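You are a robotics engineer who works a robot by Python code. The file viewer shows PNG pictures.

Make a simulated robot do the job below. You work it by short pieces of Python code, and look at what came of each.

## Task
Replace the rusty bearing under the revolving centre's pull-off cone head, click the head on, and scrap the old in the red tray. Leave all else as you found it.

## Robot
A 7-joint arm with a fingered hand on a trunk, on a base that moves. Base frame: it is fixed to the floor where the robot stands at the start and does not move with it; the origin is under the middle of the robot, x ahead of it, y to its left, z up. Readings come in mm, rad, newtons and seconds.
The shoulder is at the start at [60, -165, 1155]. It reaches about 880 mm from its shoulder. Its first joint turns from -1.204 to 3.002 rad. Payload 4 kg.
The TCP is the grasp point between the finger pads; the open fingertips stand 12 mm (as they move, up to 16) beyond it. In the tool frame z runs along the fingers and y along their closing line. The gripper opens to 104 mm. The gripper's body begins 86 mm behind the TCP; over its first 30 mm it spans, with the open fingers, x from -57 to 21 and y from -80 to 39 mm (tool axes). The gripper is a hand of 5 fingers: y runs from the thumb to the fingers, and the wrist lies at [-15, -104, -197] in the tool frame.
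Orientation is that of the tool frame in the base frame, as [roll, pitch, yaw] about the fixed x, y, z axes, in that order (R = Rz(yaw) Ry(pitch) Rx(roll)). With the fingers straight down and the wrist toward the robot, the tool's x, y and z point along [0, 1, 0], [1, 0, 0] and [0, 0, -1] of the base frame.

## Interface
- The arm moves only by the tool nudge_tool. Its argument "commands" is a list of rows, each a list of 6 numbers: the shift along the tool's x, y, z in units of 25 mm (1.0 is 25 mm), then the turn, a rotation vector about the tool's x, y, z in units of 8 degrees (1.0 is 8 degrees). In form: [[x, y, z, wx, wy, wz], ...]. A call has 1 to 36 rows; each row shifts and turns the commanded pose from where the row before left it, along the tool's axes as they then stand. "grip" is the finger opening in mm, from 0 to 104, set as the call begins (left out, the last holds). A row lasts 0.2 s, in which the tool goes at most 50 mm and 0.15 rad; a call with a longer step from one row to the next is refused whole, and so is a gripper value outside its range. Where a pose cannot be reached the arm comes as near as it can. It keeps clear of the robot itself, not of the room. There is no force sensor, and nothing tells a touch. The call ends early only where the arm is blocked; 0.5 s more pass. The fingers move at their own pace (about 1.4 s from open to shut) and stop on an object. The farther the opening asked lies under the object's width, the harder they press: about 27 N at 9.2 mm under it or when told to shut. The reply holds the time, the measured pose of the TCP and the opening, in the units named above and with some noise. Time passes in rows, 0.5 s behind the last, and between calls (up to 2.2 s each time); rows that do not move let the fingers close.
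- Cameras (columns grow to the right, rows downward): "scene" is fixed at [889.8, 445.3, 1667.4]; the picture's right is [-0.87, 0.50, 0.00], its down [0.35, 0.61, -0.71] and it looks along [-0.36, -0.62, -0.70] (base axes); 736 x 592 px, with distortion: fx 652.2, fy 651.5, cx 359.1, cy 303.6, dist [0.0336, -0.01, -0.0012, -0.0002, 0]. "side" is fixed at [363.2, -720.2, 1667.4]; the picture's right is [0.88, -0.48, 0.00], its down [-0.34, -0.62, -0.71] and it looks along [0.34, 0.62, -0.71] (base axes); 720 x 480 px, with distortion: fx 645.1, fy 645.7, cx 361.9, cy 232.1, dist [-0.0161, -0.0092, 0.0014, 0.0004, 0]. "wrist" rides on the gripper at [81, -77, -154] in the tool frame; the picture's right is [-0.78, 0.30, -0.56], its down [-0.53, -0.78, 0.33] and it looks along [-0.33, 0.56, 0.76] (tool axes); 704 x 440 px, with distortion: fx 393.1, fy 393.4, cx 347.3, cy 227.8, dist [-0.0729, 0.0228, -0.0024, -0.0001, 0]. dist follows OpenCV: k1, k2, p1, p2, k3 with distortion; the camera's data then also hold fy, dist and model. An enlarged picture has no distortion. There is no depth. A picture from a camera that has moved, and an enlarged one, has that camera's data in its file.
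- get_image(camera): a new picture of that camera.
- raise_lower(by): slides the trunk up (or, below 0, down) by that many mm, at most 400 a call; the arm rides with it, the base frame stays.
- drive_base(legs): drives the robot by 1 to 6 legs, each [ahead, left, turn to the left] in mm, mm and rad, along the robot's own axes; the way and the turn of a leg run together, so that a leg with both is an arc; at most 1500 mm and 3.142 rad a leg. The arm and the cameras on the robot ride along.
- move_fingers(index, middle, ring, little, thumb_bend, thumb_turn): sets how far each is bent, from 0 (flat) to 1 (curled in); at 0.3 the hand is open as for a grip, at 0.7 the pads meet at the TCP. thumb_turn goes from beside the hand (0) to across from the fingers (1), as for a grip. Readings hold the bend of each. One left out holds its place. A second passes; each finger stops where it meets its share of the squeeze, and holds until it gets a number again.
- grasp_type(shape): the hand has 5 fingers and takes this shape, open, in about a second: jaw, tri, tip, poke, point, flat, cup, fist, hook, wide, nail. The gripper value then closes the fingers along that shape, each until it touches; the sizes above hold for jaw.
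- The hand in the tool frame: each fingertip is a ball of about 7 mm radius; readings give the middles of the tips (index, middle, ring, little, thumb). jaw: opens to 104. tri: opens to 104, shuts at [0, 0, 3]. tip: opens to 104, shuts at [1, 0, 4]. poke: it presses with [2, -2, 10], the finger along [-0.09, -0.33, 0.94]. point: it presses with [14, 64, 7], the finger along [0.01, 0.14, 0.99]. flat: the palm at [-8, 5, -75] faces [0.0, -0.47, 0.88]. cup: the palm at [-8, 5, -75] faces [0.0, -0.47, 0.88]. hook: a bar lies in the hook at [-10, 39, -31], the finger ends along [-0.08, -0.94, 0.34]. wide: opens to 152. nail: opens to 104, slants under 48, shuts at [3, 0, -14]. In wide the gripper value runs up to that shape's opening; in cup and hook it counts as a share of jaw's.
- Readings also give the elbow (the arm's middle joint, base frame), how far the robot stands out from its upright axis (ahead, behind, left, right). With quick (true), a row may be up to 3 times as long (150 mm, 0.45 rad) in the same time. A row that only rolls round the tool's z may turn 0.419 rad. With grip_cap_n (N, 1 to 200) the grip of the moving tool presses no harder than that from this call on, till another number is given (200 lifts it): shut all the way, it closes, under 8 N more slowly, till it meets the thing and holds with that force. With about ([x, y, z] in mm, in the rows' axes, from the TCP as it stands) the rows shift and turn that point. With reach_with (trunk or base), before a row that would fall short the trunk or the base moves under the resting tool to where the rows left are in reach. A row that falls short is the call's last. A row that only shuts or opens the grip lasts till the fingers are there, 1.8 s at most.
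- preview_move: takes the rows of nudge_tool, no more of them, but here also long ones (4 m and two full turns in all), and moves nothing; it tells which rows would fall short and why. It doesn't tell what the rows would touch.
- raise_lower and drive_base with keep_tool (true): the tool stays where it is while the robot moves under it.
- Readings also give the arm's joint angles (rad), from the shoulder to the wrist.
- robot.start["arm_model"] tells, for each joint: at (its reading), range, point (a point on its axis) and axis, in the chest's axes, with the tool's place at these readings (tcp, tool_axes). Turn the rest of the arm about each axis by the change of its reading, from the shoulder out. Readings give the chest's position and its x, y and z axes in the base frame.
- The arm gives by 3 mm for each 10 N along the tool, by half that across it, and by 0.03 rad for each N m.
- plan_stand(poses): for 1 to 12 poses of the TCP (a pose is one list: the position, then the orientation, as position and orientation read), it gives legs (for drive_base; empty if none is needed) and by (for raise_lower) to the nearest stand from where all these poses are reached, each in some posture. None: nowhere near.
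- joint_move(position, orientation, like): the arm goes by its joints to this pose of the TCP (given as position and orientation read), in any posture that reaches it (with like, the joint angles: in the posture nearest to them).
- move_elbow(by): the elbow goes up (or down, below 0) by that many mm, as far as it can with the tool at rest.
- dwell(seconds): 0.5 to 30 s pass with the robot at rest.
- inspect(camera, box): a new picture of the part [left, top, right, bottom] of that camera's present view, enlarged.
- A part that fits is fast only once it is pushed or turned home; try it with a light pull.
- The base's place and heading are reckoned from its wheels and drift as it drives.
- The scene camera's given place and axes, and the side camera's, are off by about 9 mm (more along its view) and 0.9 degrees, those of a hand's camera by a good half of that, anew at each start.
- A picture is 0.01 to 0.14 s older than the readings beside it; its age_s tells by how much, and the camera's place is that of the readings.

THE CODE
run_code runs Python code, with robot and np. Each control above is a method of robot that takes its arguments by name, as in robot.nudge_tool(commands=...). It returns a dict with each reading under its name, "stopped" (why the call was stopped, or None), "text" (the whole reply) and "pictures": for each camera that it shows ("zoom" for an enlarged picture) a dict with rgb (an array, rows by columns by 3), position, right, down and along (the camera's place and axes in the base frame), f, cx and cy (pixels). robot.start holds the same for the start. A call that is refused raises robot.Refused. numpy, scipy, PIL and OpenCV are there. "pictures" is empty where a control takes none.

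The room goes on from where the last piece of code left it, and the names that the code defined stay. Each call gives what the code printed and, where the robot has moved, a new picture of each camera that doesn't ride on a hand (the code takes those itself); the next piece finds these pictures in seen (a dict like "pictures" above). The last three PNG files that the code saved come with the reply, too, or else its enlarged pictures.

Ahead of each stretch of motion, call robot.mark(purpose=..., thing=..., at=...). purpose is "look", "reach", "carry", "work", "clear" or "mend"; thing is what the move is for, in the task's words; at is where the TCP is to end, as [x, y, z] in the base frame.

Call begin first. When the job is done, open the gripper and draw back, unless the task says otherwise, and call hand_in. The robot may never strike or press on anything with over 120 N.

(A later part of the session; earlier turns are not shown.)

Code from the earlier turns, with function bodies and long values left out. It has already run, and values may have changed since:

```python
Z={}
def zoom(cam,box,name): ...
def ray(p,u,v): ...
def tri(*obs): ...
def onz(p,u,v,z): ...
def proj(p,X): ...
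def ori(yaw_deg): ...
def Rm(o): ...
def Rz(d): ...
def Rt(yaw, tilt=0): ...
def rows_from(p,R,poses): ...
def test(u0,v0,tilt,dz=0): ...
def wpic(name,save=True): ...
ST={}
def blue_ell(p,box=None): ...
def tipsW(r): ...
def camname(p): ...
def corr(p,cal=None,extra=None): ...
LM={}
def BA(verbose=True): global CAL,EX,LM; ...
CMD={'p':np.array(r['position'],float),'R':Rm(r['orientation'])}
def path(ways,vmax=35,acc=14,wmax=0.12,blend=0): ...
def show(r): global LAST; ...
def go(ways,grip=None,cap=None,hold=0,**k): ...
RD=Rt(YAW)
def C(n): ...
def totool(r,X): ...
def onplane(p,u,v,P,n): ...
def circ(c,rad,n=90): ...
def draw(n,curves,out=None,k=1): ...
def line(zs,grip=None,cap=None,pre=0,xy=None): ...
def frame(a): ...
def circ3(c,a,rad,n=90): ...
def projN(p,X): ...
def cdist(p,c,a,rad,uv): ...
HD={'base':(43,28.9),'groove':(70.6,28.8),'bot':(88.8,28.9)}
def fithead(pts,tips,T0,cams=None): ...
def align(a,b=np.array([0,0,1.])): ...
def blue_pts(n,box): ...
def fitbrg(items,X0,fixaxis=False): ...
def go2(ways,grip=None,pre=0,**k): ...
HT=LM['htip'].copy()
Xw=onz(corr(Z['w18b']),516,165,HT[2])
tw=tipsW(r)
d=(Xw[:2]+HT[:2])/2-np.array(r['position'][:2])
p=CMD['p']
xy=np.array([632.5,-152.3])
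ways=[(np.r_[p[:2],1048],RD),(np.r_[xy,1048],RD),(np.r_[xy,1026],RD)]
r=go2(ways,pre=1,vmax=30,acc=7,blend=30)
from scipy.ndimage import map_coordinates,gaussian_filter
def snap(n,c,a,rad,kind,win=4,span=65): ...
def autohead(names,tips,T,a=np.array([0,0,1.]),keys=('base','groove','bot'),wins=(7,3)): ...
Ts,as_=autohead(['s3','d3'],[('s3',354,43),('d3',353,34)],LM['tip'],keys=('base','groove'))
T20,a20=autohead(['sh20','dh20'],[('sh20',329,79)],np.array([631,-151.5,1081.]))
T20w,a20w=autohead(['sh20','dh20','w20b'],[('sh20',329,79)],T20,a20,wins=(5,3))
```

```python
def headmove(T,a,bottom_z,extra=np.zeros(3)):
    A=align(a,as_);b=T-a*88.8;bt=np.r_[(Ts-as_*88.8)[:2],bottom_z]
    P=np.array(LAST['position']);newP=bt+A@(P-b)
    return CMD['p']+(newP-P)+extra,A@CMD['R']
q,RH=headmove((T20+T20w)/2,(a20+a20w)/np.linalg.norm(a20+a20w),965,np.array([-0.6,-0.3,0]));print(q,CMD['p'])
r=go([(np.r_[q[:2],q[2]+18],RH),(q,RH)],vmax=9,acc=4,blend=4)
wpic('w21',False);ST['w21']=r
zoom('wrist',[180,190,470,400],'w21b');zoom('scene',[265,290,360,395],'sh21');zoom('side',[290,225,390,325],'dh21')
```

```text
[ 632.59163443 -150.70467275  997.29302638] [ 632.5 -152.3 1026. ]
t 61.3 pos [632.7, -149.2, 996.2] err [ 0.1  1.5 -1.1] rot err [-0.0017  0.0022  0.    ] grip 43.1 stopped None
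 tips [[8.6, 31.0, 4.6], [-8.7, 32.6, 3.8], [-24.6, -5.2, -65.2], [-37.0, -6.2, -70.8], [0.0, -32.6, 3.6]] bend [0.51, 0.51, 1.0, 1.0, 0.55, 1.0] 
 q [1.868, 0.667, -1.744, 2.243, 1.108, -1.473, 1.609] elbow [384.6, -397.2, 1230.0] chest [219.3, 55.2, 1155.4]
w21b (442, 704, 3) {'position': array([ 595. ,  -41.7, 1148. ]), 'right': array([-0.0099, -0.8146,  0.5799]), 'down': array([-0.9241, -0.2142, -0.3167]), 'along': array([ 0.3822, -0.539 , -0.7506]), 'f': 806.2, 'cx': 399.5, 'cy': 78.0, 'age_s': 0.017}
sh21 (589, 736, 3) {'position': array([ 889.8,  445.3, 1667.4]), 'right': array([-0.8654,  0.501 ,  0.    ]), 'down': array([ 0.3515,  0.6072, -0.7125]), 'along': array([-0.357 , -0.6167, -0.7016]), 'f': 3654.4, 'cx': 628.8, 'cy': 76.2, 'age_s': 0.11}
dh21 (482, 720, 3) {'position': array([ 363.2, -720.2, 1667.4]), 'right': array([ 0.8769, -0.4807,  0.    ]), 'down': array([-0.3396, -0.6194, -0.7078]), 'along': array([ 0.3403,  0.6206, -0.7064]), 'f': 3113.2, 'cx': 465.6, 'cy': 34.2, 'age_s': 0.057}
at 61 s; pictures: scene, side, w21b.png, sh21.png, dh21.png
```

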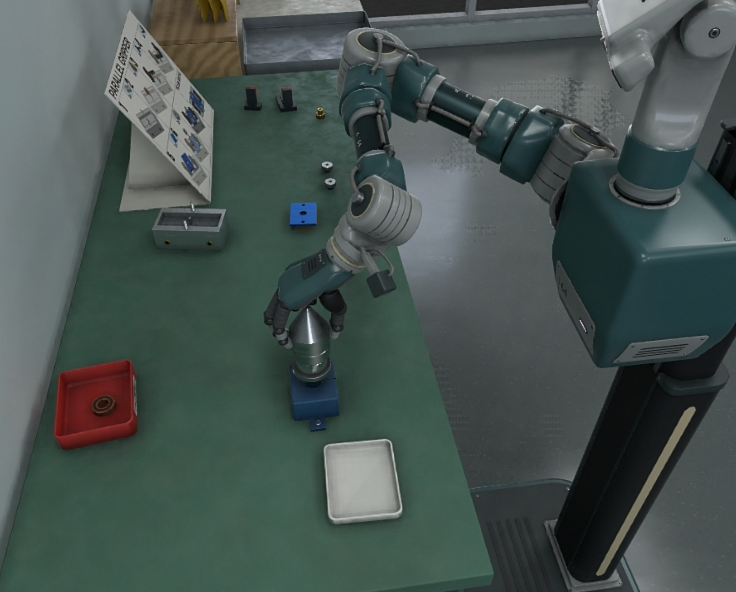

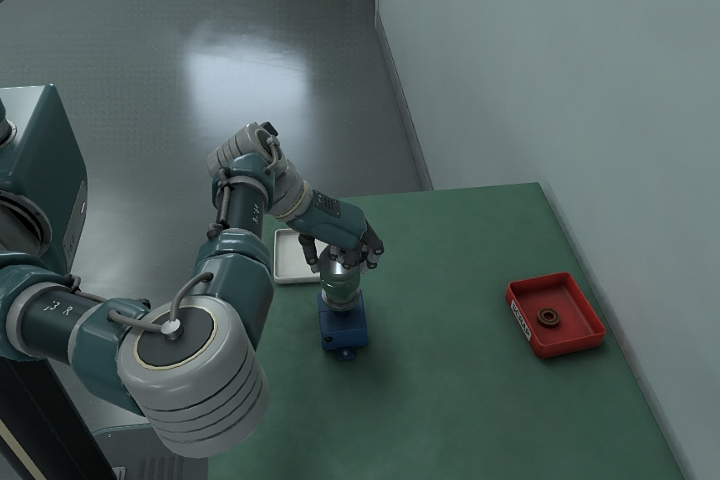

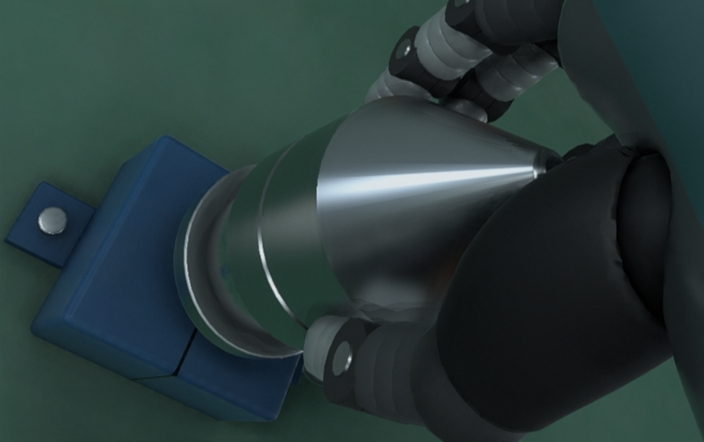

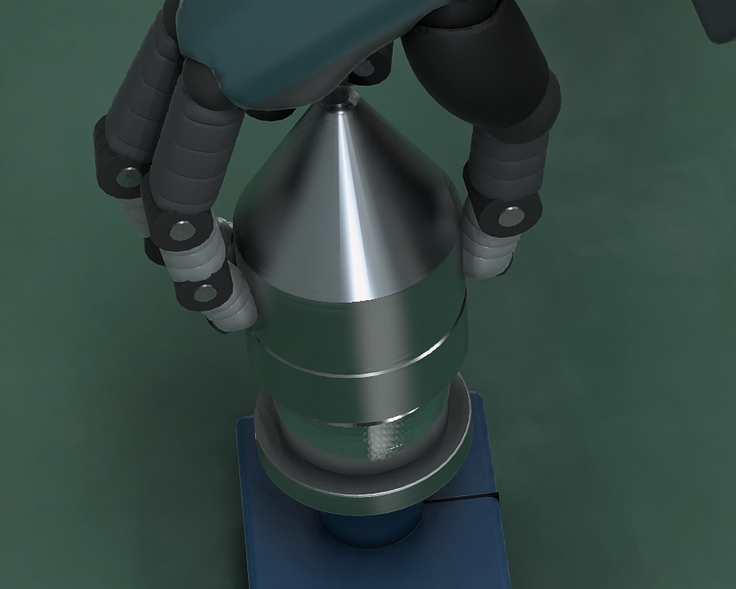

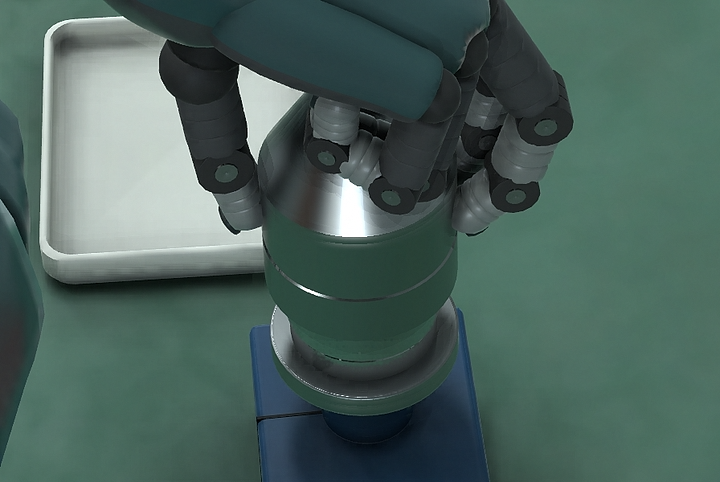

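```python
T21,a21=autohead(['sh21','dh21'],[('sh21',339,97)],np.array([632.6,-150.4,1052.3]),as_,keys=('base','groove'),wins=(6,3,3))
T21w,a21w=autohead(['sh21','dh21','w21b'],[('sh21',339,97)],T21,a21,keys=('base','groove'),wins=(5,3))
for n in ['sh21','dh21']: draw(n,[circ3(T21-a21*d,a21,rr) for d,rr in HD.values()])
```

```text
tip [ 632.1 -151.  1051.8] axis [ 0.003 -0.     1.   ] bottom [ 631.9 -151.   963. ] rms 0.29
tip [ 632.2 -151.1 1051.8] axis [ 0.005 -0.002  1.   ] bottom [ 631.8 -150.9  963. ] rms 0.18
tip [ 632.2 -151.1 1051.8] axis [ 0.004 -0.002  1.   ] bottom [ 631.9 -150.9  963. ] rms 0.18
tip [ 632.1 -150.9 1051.8] axis [0.001 0.002 1.   ] bottom [ 632.  -151.1  963. ] rms 0.21
tip [ 632.1 -150.9 1051.8] axis [-0.     0.003  1.   ] bottom [ 632.1 -151.2  963. ] rms 0.19
at 61 s; pictures: sh21_o.png, dh21_o.png
```

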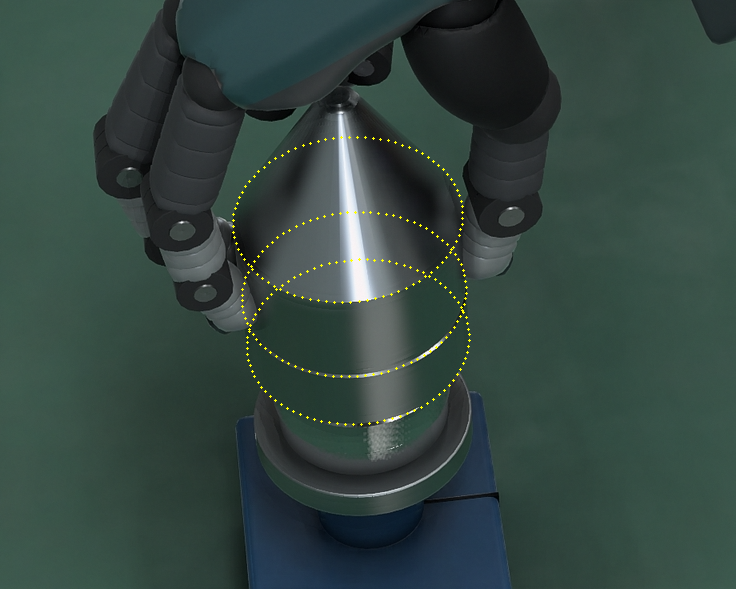

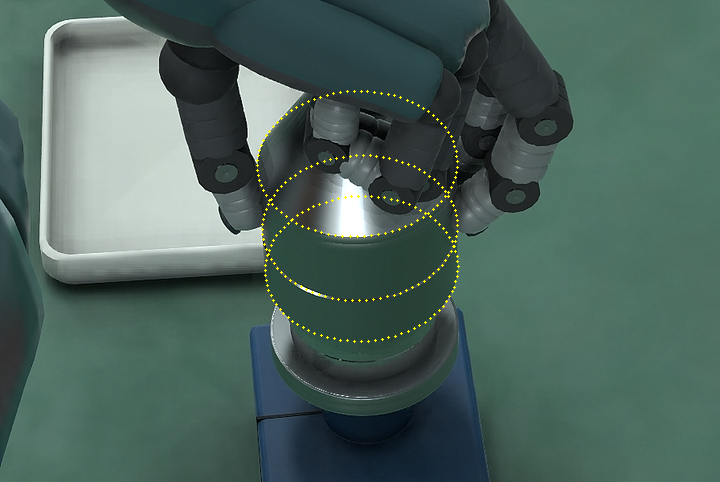

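```python
robot.mark(purpose='work',thing='cone head',at=[632.8,-149,969])
r=line([995,992,989,986,982,978,975,972,969.5,967,965],xy=CMD['p'][:2]+[0.3,0.5])
wpic('w22',False);ST['w22']=r
zoom('wrist',[180,190,470,400],'w22b');zoom('scene',[275,315,345,400],'sh22');zoom('side',[305,245,375,325],'dh22')
T22,a22=autohead(['sh22','dh22'],[],Ts+[0,0,1.5],as_,keys=('base','groove'),wins=(10,5,3))
```

```text
t 63.7 pos [632.9, -148.2, 969.6] err [0.  2.  4.6] rot err [-0.0042 -0.0067 -0.0007] grip 43.2 stopped None
 tips [[8.6, 31.0, 4.6], [-8.7, 32.6, 3.8], [-25.0, -4.4, -64.5], [-37.0, -6.2, -70.8], [1.3, -32.2, 2.8]] bend [0.51, 0.51, 1.0, 1.0, 0.55, 1.0] 
 q [1.81, 0.658, -1.777, 2.251, 1.023, -1.463, 1.646] elbow [390.8, -398.0, 1218.0] chest [216.9, 54.2, 1155.5]
w22b (442, 704, 3) {'position': array([ 594.2,  -40.4, 1121.8]), 'right': array([-0.0162, -0.8136,  0.5813]), 'down': array([-0.9226, -0.212 , -0.3223]), 'along': array([ 0.3853, -0.5415, -0.7472]), 'f': 806.2, 'cx': 399.5, 'cy': 78.0, 'age_s': 0.043}
sh22 (589, 736, 3) {'position': array([ 889.8,  445.3, 1667.4]), 'right': array([-0.8654,  0.501 ,  0.    ]), 'down': array([ 0.3515,  0.6072, -0.7125]), 'along': array([-0.357 , -0.6167, -0.7016]), 'f': 4512.2, 'cx': 707.4, 'cy': -78.9, 'age_s': 0.102}
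dh22 (482, 720, 3) {'position': array([ 363.2, -720.2, 1667.4]), 'right': array([ 0.8769, -0.4807,  0.    ]), 'down': array([-0.3396, -0.6194, -0.7078]), 'along': array([ 0.3403,  0.6206, -0.7064]), 'f': 3893.1, 'cx': 492.3, 'cy': -78.0, 'age_s': 0.05}
tip [ 632.  -149.4 1025.9] axis [-0.005  0.006  1.   ] bottom [ 632.4 -150.   937.1] rms 0.24
tip [ 632.1 -149.4 1025.8] axis [-0.002  0.005  1.   ] bottom [ 632.3 -149.9  937. ] rms 0.2
tip [ 632.2 -149.5 1025.8] axis [0.001 0.002 1.   ] bottom [ 632.1 -149.7  937. ] rms 0.16
at 64 s; pictures: scene, side, w22b.png, sh22.png, dh22.png
```

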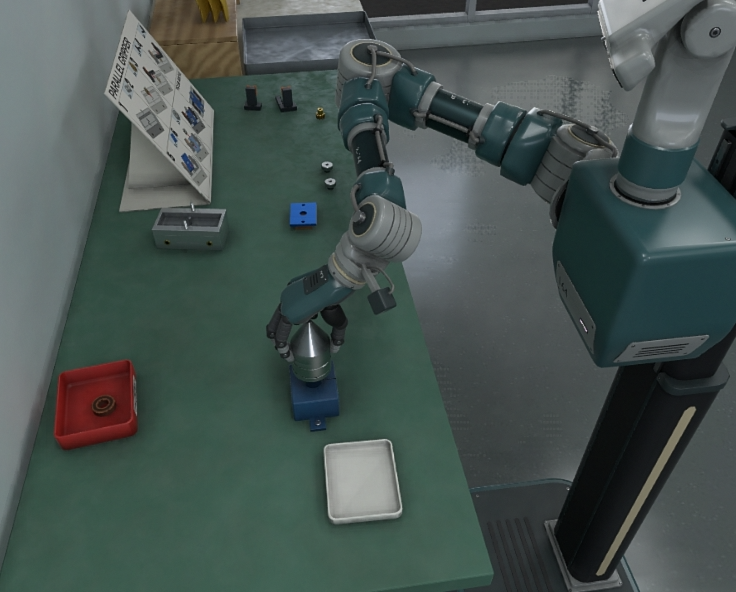

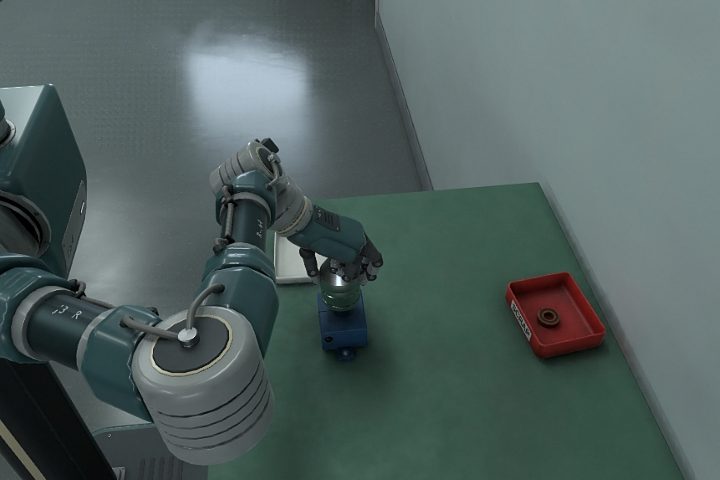

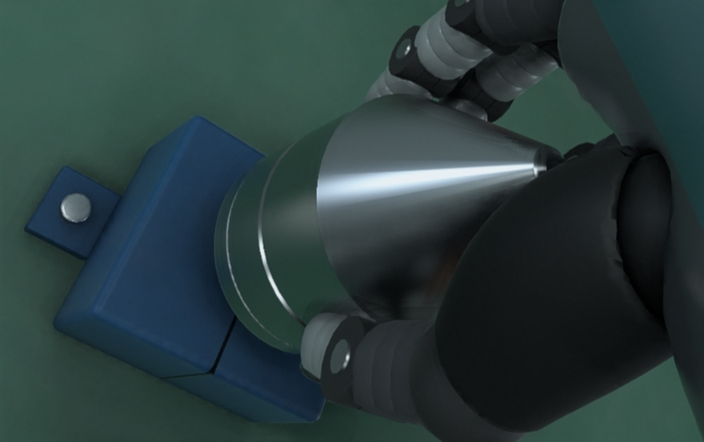

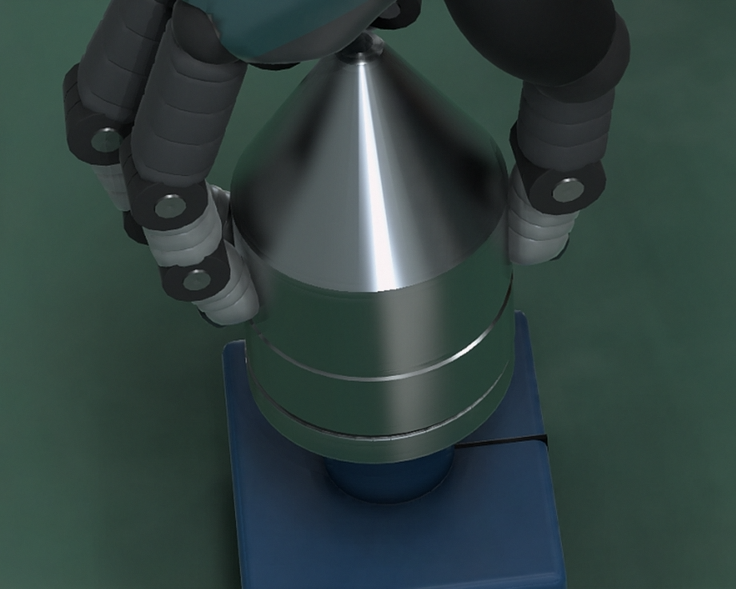

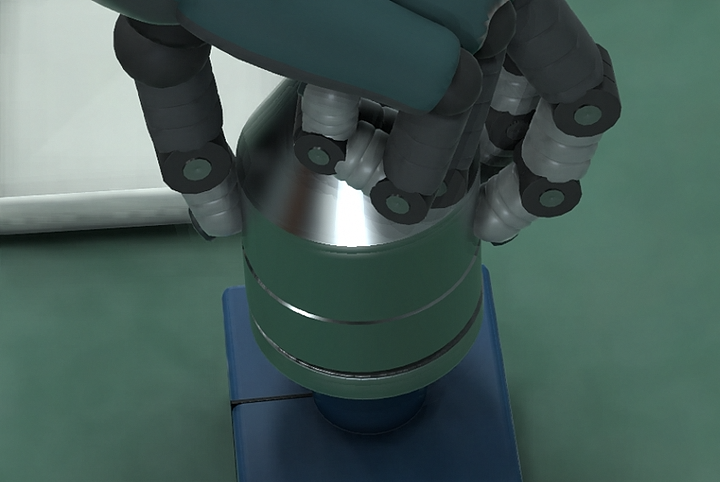

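```python
r=line([963.3,961.6,960],xy=CMD['p'][:2]+[0.3,-0.6])
wpic('w23',False);ST['w23']=r
zoom('wrist',[180,190,470,400],'w23b');zoom('scene',[275,315,345,400],'sh23');zoom('side',[305,245,375,325],'dh23')
T23,a23=autohead(['sh23','dh23'],[],Ts+[0,0,.5],as_,keys=('base','groove'),wins=(6,3,3))
```

```text
t 64.6 pos [633.7, -148.4, 968.6] err [0.5 2.4 8.6] rot err [-0.002  -0.0066 -0.0028] grip 43.4 stopped None
 tips [[8.6, 31.0, 4.6], [-8.7, 32.6, 3.8], [-25.0, -4.4, -64.5], [-37.0, -6.2, -70.8], [-0.3, -31.5, 2.7]] bend [0.52, 0.51, 1.0, 1.0, 0.55, 1.0] 
 q [1.82, 0.656, -1.789, 2.244, 1.026, -1.452, 1.648] elbow [390.8, -398.0, 1218.0] chest [214.6, 55.7, 1152.6]
w23b (442, 704, 3) {'position': array([ 594.1,  -41.2, 1119.9]), 'right': array([-0.018 , -0.8143,  0.5802]), 'down': array([-0.923 , -0.2095, -0.3228]), 'along': array([ 0.3843, -0.5413, -0.7478]), 'f': 806.2, 'cx': 399.5, 'cy': 78.0, 'age_s': 0.041}
sh23 (589, 736, 3) {'position': array([ 889.8,  445.3, 1667.4]), 'right': array([-0.8654,  0.501 ,  0.    ]), 'down': array([ 0.3515,  0.6072, -0.7125]), 'along': array([-0.357 , -0.6167, -0.7016]), 'f': 4512.2, 'cx': 707.4, 'cy': -78.9, 'age_s': 0.066}
dh23 (482, 720, 3) {'position': array([ 363.2, -720.2, 1667.4]), 'right': array([ 0.8769, -0.4807,  0.    ]), 'down': array([-0.3396, -0.6194, -0.7078]), 'along': array([ 0.3403,  0.6206, -0.7064]), 'f': 3893.1, 'cx': 492.3, 'cy': -78.0, 'age_s': 0.08}
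tip [ 632.5 -150.4 1024.9] axis [0.    0.001 1.   ] bottom [ 632.5 -150.5  936.1] rms 0.2
tip [ 632.7 -150.6 1024.9] axis [ 0.006 -0.003  1.   ] bottom [ 632.2 -150.3  936.1] rms 0.15
tip [ 632.7 -150.6 1024.8] axis [ 0.005 -0.003  1.   ] bottom [ 632.2 -150.3  936. ] rms 0.15
at 65 s; pictures: scene, side, w23b.png, sh23.png, dh23.png
```

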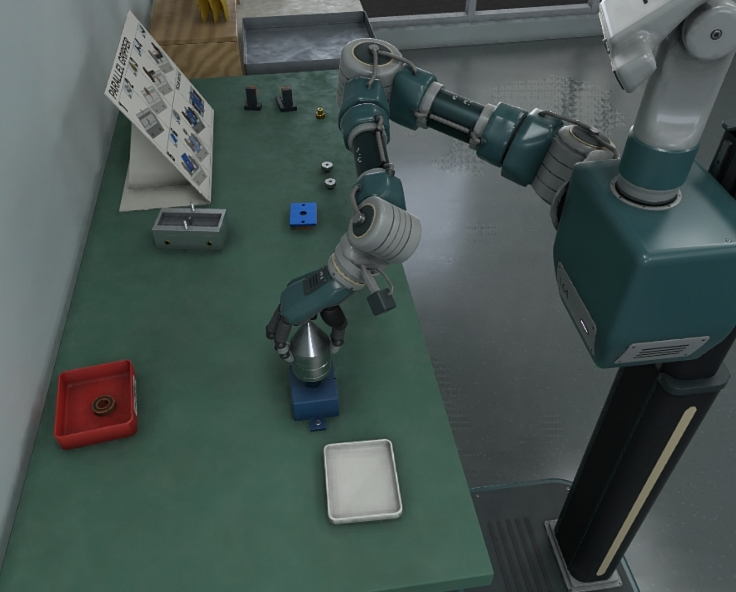

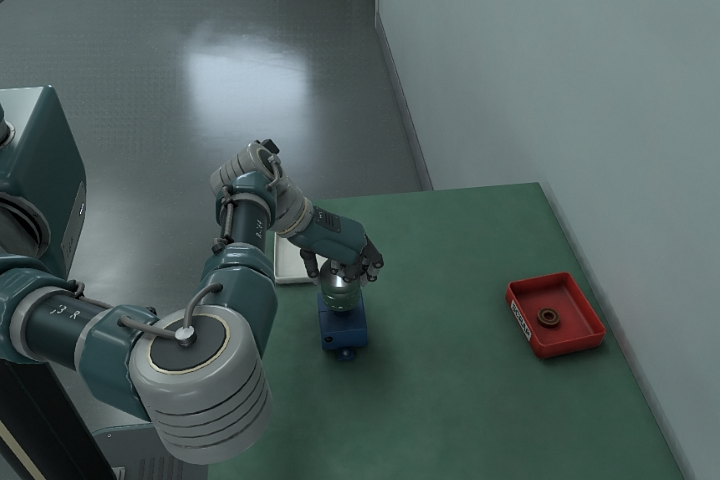

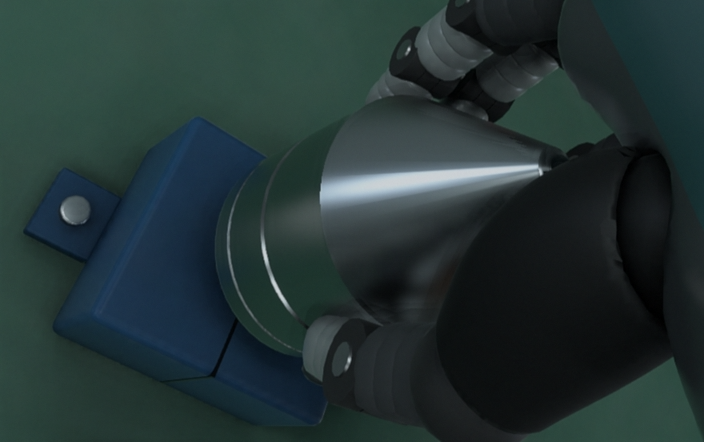

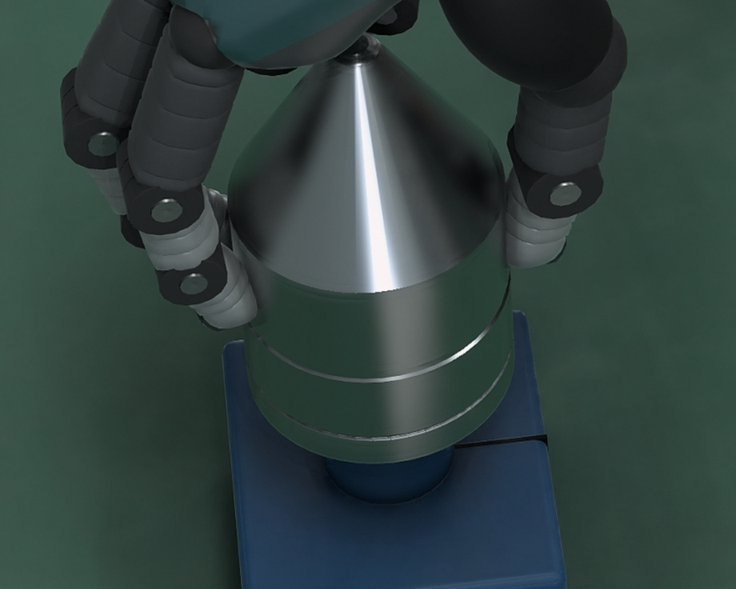

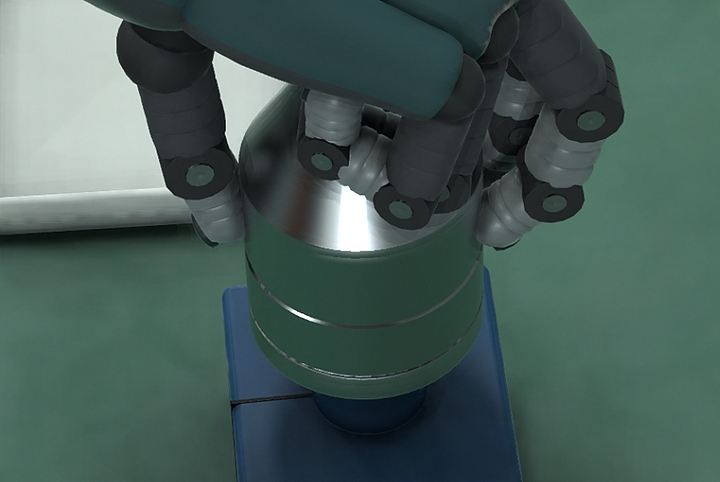

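```python
robot.mark(purpose='work',thing='cone head',at=[633,-148.5,970])
r=line([964,968,970.5,972.2])
zoom('scene',[275,315,345,400],'sh24');zoom('side',[305,245,375,325],'dh24')
T24,a24=autohead(['sh24','dh24'],[],Ts+[0,0,.5],as_,keys=('base','groove'),wins=(8,3,3))
```

```text
t 65.7 pos [632.9, -150.0, 970.8] err [-0.3  0.8 -1.4] rot err [-0.0022  0.0035 -0.003 ] grip 43.0 stopped None
 tips [[8.6, 31.0, 4.6], [-8.7, 32.6, 3.8], [-25.0, -4.4, -64.5], [-37.0, -6.2, -70.8], [-0.3, -31.5, 2.7]] bend [0.51, 0.51, 1.0, 1.0, 0.55, 1.0] 
 q [1.826, 0.656, -1.782, 2.25, 1.044, -1.461, 1.644] elbow [389.4, -396.9, 1218.5] chest [218.9, 55.3, 1153.3]
sh24 (589, 736, 3) {'position': array([ 889.8,  445.3, 1667.4]), 'right': array([-0.8654,  0.501 ,  0.    ]), 'down': array([ 0.3515,  0.6072, -0.7125]), 'along': array([-0.357 , -0.6167, -0.7016]), 'f': 4512.2, 'cx': 707.4, 'cy': -78.9, 'age_s': 0.096}
dh24 (482, 720, 3) {'position': array([ 363.2, -720.2, 1667.4]), 'right': array([ 0.8769, -0.4807,  0.    ]), 'down': array([-0.3396, -0.6194, -0.7078]), 'along': array([ 0.3403,  0.6206, -0.7064]), 'f': 3893.1, 'cx': 492.3, 'cy': -78.0, 'age_s': 0.044}
tip [ 632.6 -150.5 1024.9] axis [ 0.001 -0.     1.   ] bottom [ 632.4 -150.4  936.1] rms 0.22
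tip [ 632.7 -150.6 1024.8] axis [ 0.006 -0.004  1.   ] bottom [ 632.2 -150.3  936. ] rms 0.13
tip [ 632.7 -150.6 1024.8] axis [ 0.006 -0.003  1.   ] bottom [ 632.2 -150.3  936. ] rms 0.12
at 66 s; pictures: scene, side, sh24.png, dh24.png
```

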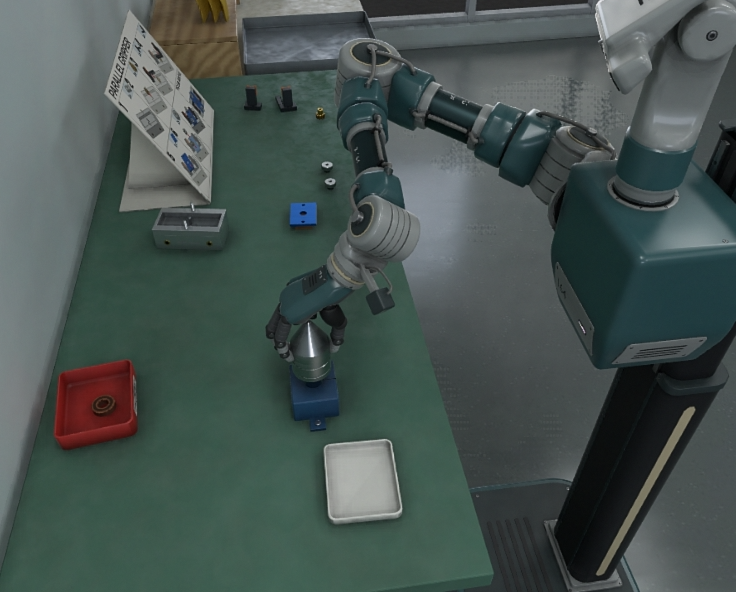

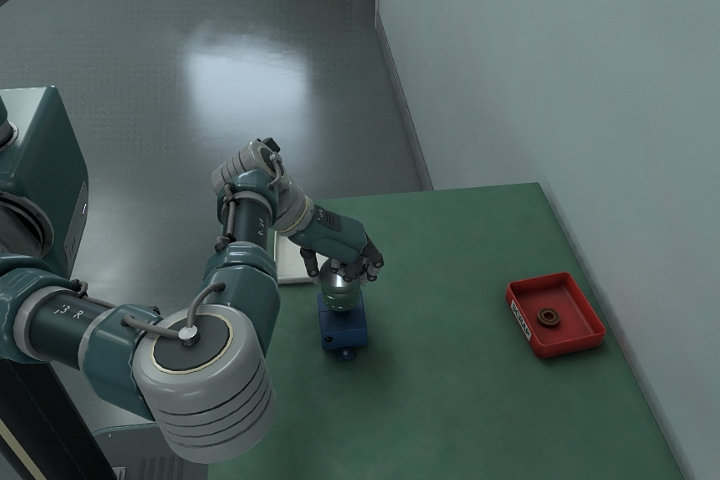

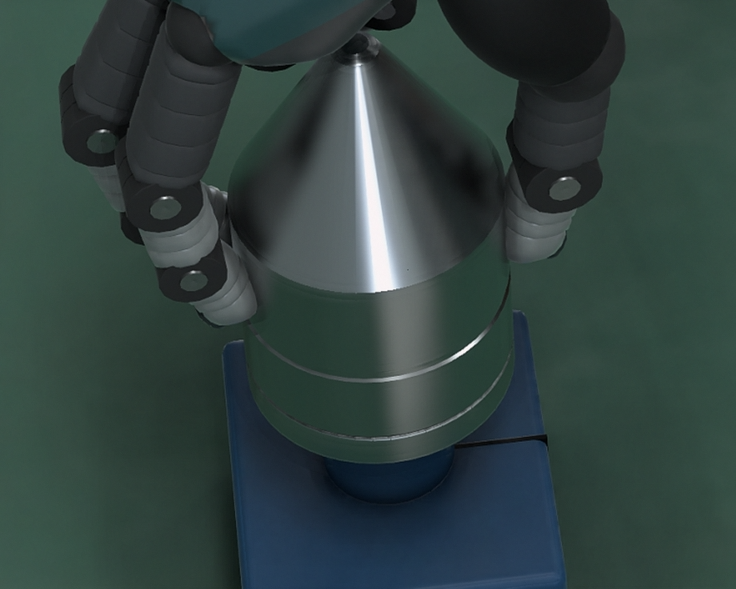

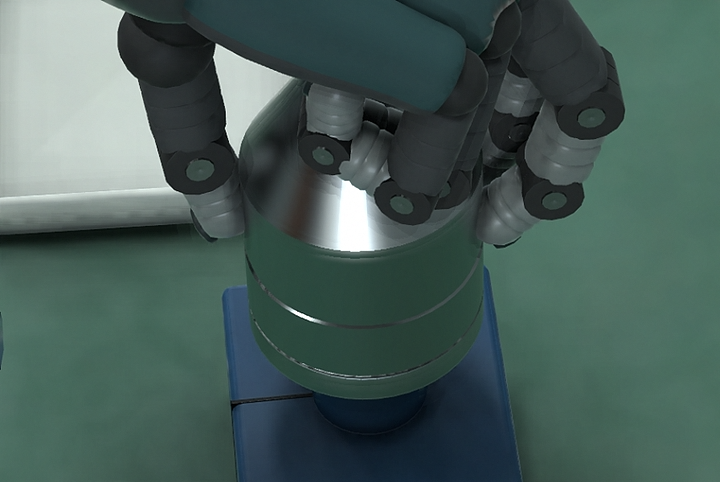

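```python
robot.mark(purpose='clear',thing='cone head',at=[565,-115,1130])
r=go([],grip=104,hold=1)
p=CMD['p']
r=go([(np.r_[p[:2],1085],RD),([565,-115,1130],RD)],vmax=34,acc=10,blend=30)
zoom('scene',[275,315,345,400],'sh25');zoom('side',[305,245,375,325],'dh25');zoom('scene',[35,350,155,455],'sr25')
T25,a25=autohead(['sh25','dh25'],[('sh25',354,43)],Ts,as_,keys=('base','groove'),wins=(6,3))
```

```text
t 67.5 pos [632.5, -148.2, 974.8] err [-0.7  2.6  2.6] rot err [-0.0023 -0.0021  0.0001] grip 98.9 stopped None
 tips [[9.0, 59.0, 3.2], [-9.2, 59.2, 4.2], [-24.9, -7.5, -55.8], [-36.8, -7.7, -62.4], [0.9, -59.6, 2.0]] bend [0.3, 0.3, 0.95, 0.96, 0.33, 0.97] 
 q [1.827, 0.66, -1.777, 2.248, 1.047, -1.459, 1.637] elbow [390.2, -397.1, 1219.6] chest [218.7, 54.8, 1153.6]
t 69.8 pos [566.1, -112.7, 1130.3] err [1.1 2.3 0.3] rot err [-0.001  -0.0024  0.0002] grip 99.0 stopped None
 tips [[9.3, 58.5, 3.6], [-9.2, 59.2, 4.2], [-24.8, -6.8, -55.5], [-36.4, -7.3, -62.2], [0.9, -59.6, 2.0]] bend [0.3, 0.3, 0.95, 0.96, 0.33, 0.97] 
 q [2.155, 0.667, -1.492, 2.3, 1.557, -1.635, 1.628] elbow [351.0, -387.4, 1309.0] chest [215.8, 54.8, 1156.7]
sh25 (589, 736, 3) {'position': array([ 889.8,  445.3, 1667.4]), 'right': array([-0.8654,  0.501 ,  0.    ]), 'down': array([ 0.3515,  0.6072, -0.7125]), 'along': array([-0.357 , -0.6167, -0.7016]), 'f': 4512.2, 'cx': 707.4, 'cy': -78.9, 'age_s': 0.067}
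dh25 (482, 720, 3) {'position': array([ 363.2, -720.2, 1667.4]), 'right': array([ 0.8769, -0.4807,  0.    ]), 'down': array([-0.3396, -0.6194, -0.7078]), 'along': array([ 0.3403,  0.6206, -0.7064]), 'f': 3893.1, 'cx': 492.3, 'cy': -78.0, 'age_s': 0.081}
sr25 (589, 736, 3) {'position': array([ 889.8,  445.3, 1667.4]), 'right': array([-0.8654,  0.501 ,  0.    ]), 'down': array([ 0.3515,  0.6072, -0.7125]), 'along': array([-0.357 , -0.6167, -0.7016]), 'f': 3668.8, 'cx': 1843.8, 'cy': -260.6, 'age_s': 0.067}
tip [ 632.7 -150.6 1024.9] axis [ 0.006 -0.003  1.   ] bottom [ 632.2 -150.3  936.1] rms 0.17
tip [ 632.8 -150.6 1024.8] axis [ 0.007 -0.004  1.   ] bottom [ 632.2 -150.3  936. ] rms 0.12
at 70 s; pictures: scene, side, sh25.png, dh25.png, sr25.png
```

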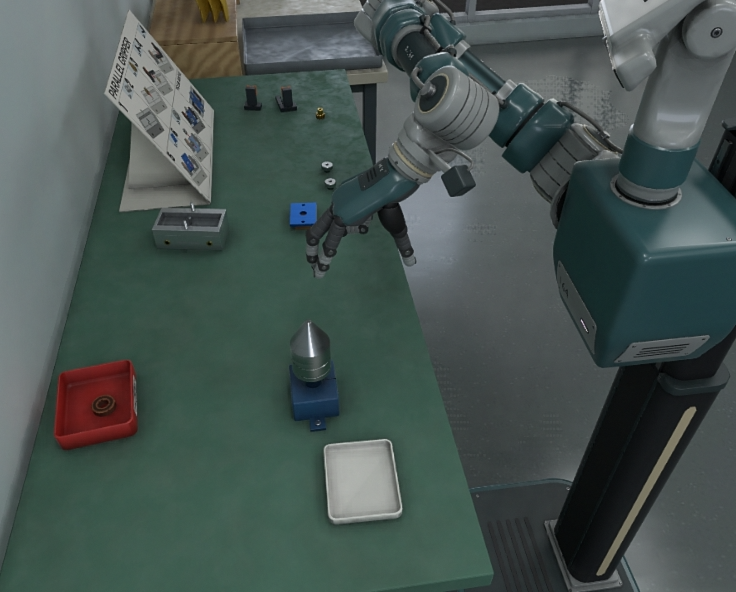

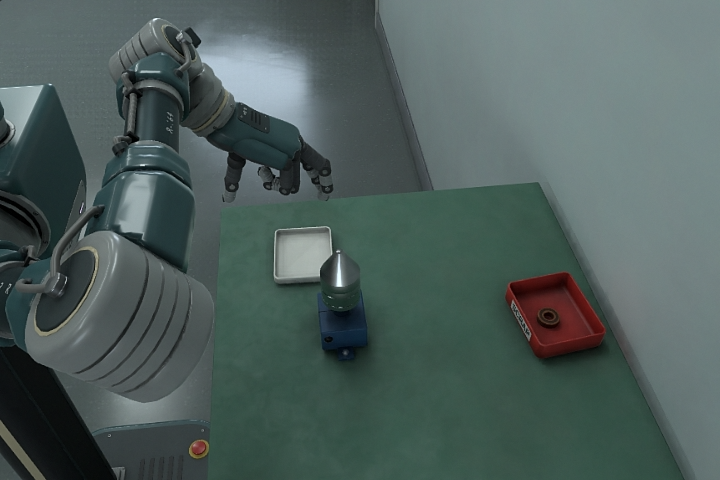

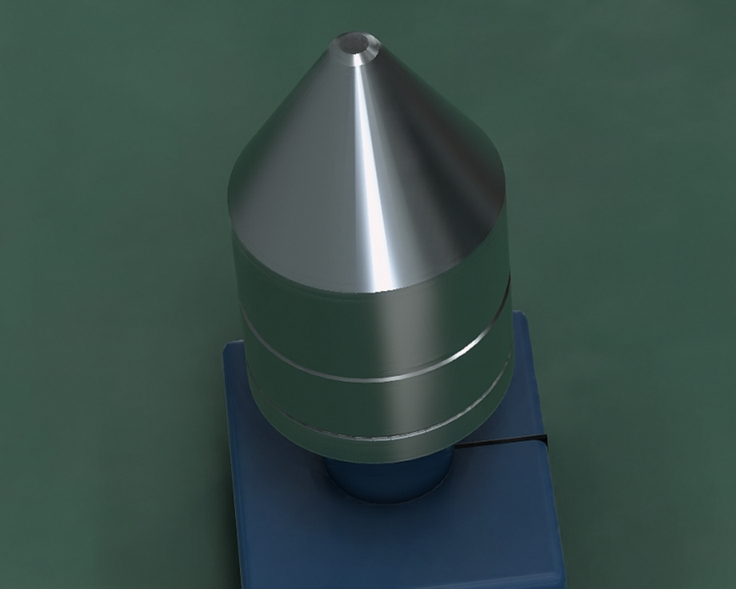

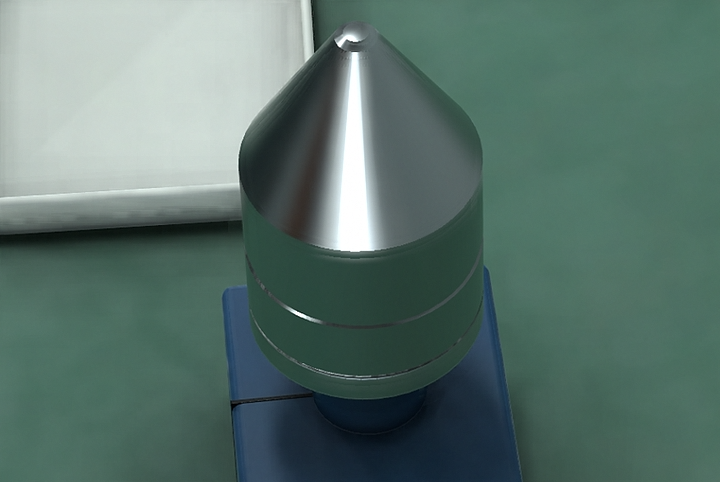

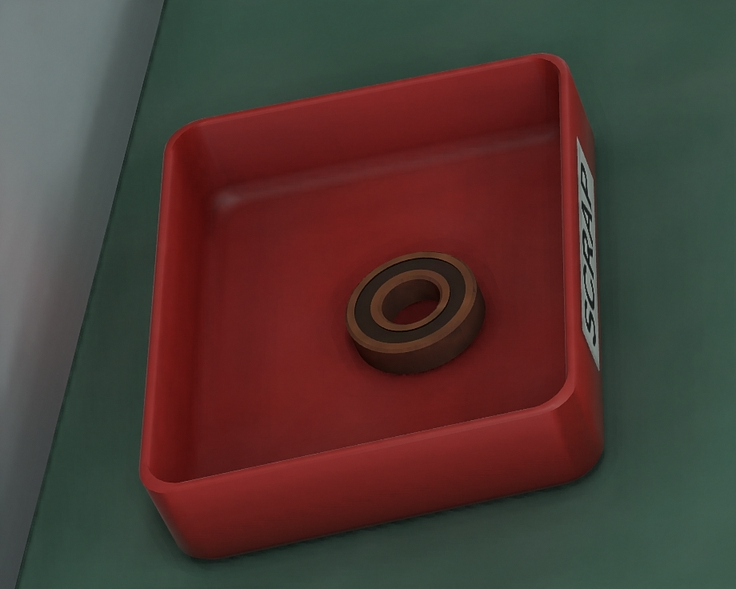

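Request:
hand_in()

```text
Handed in.
```

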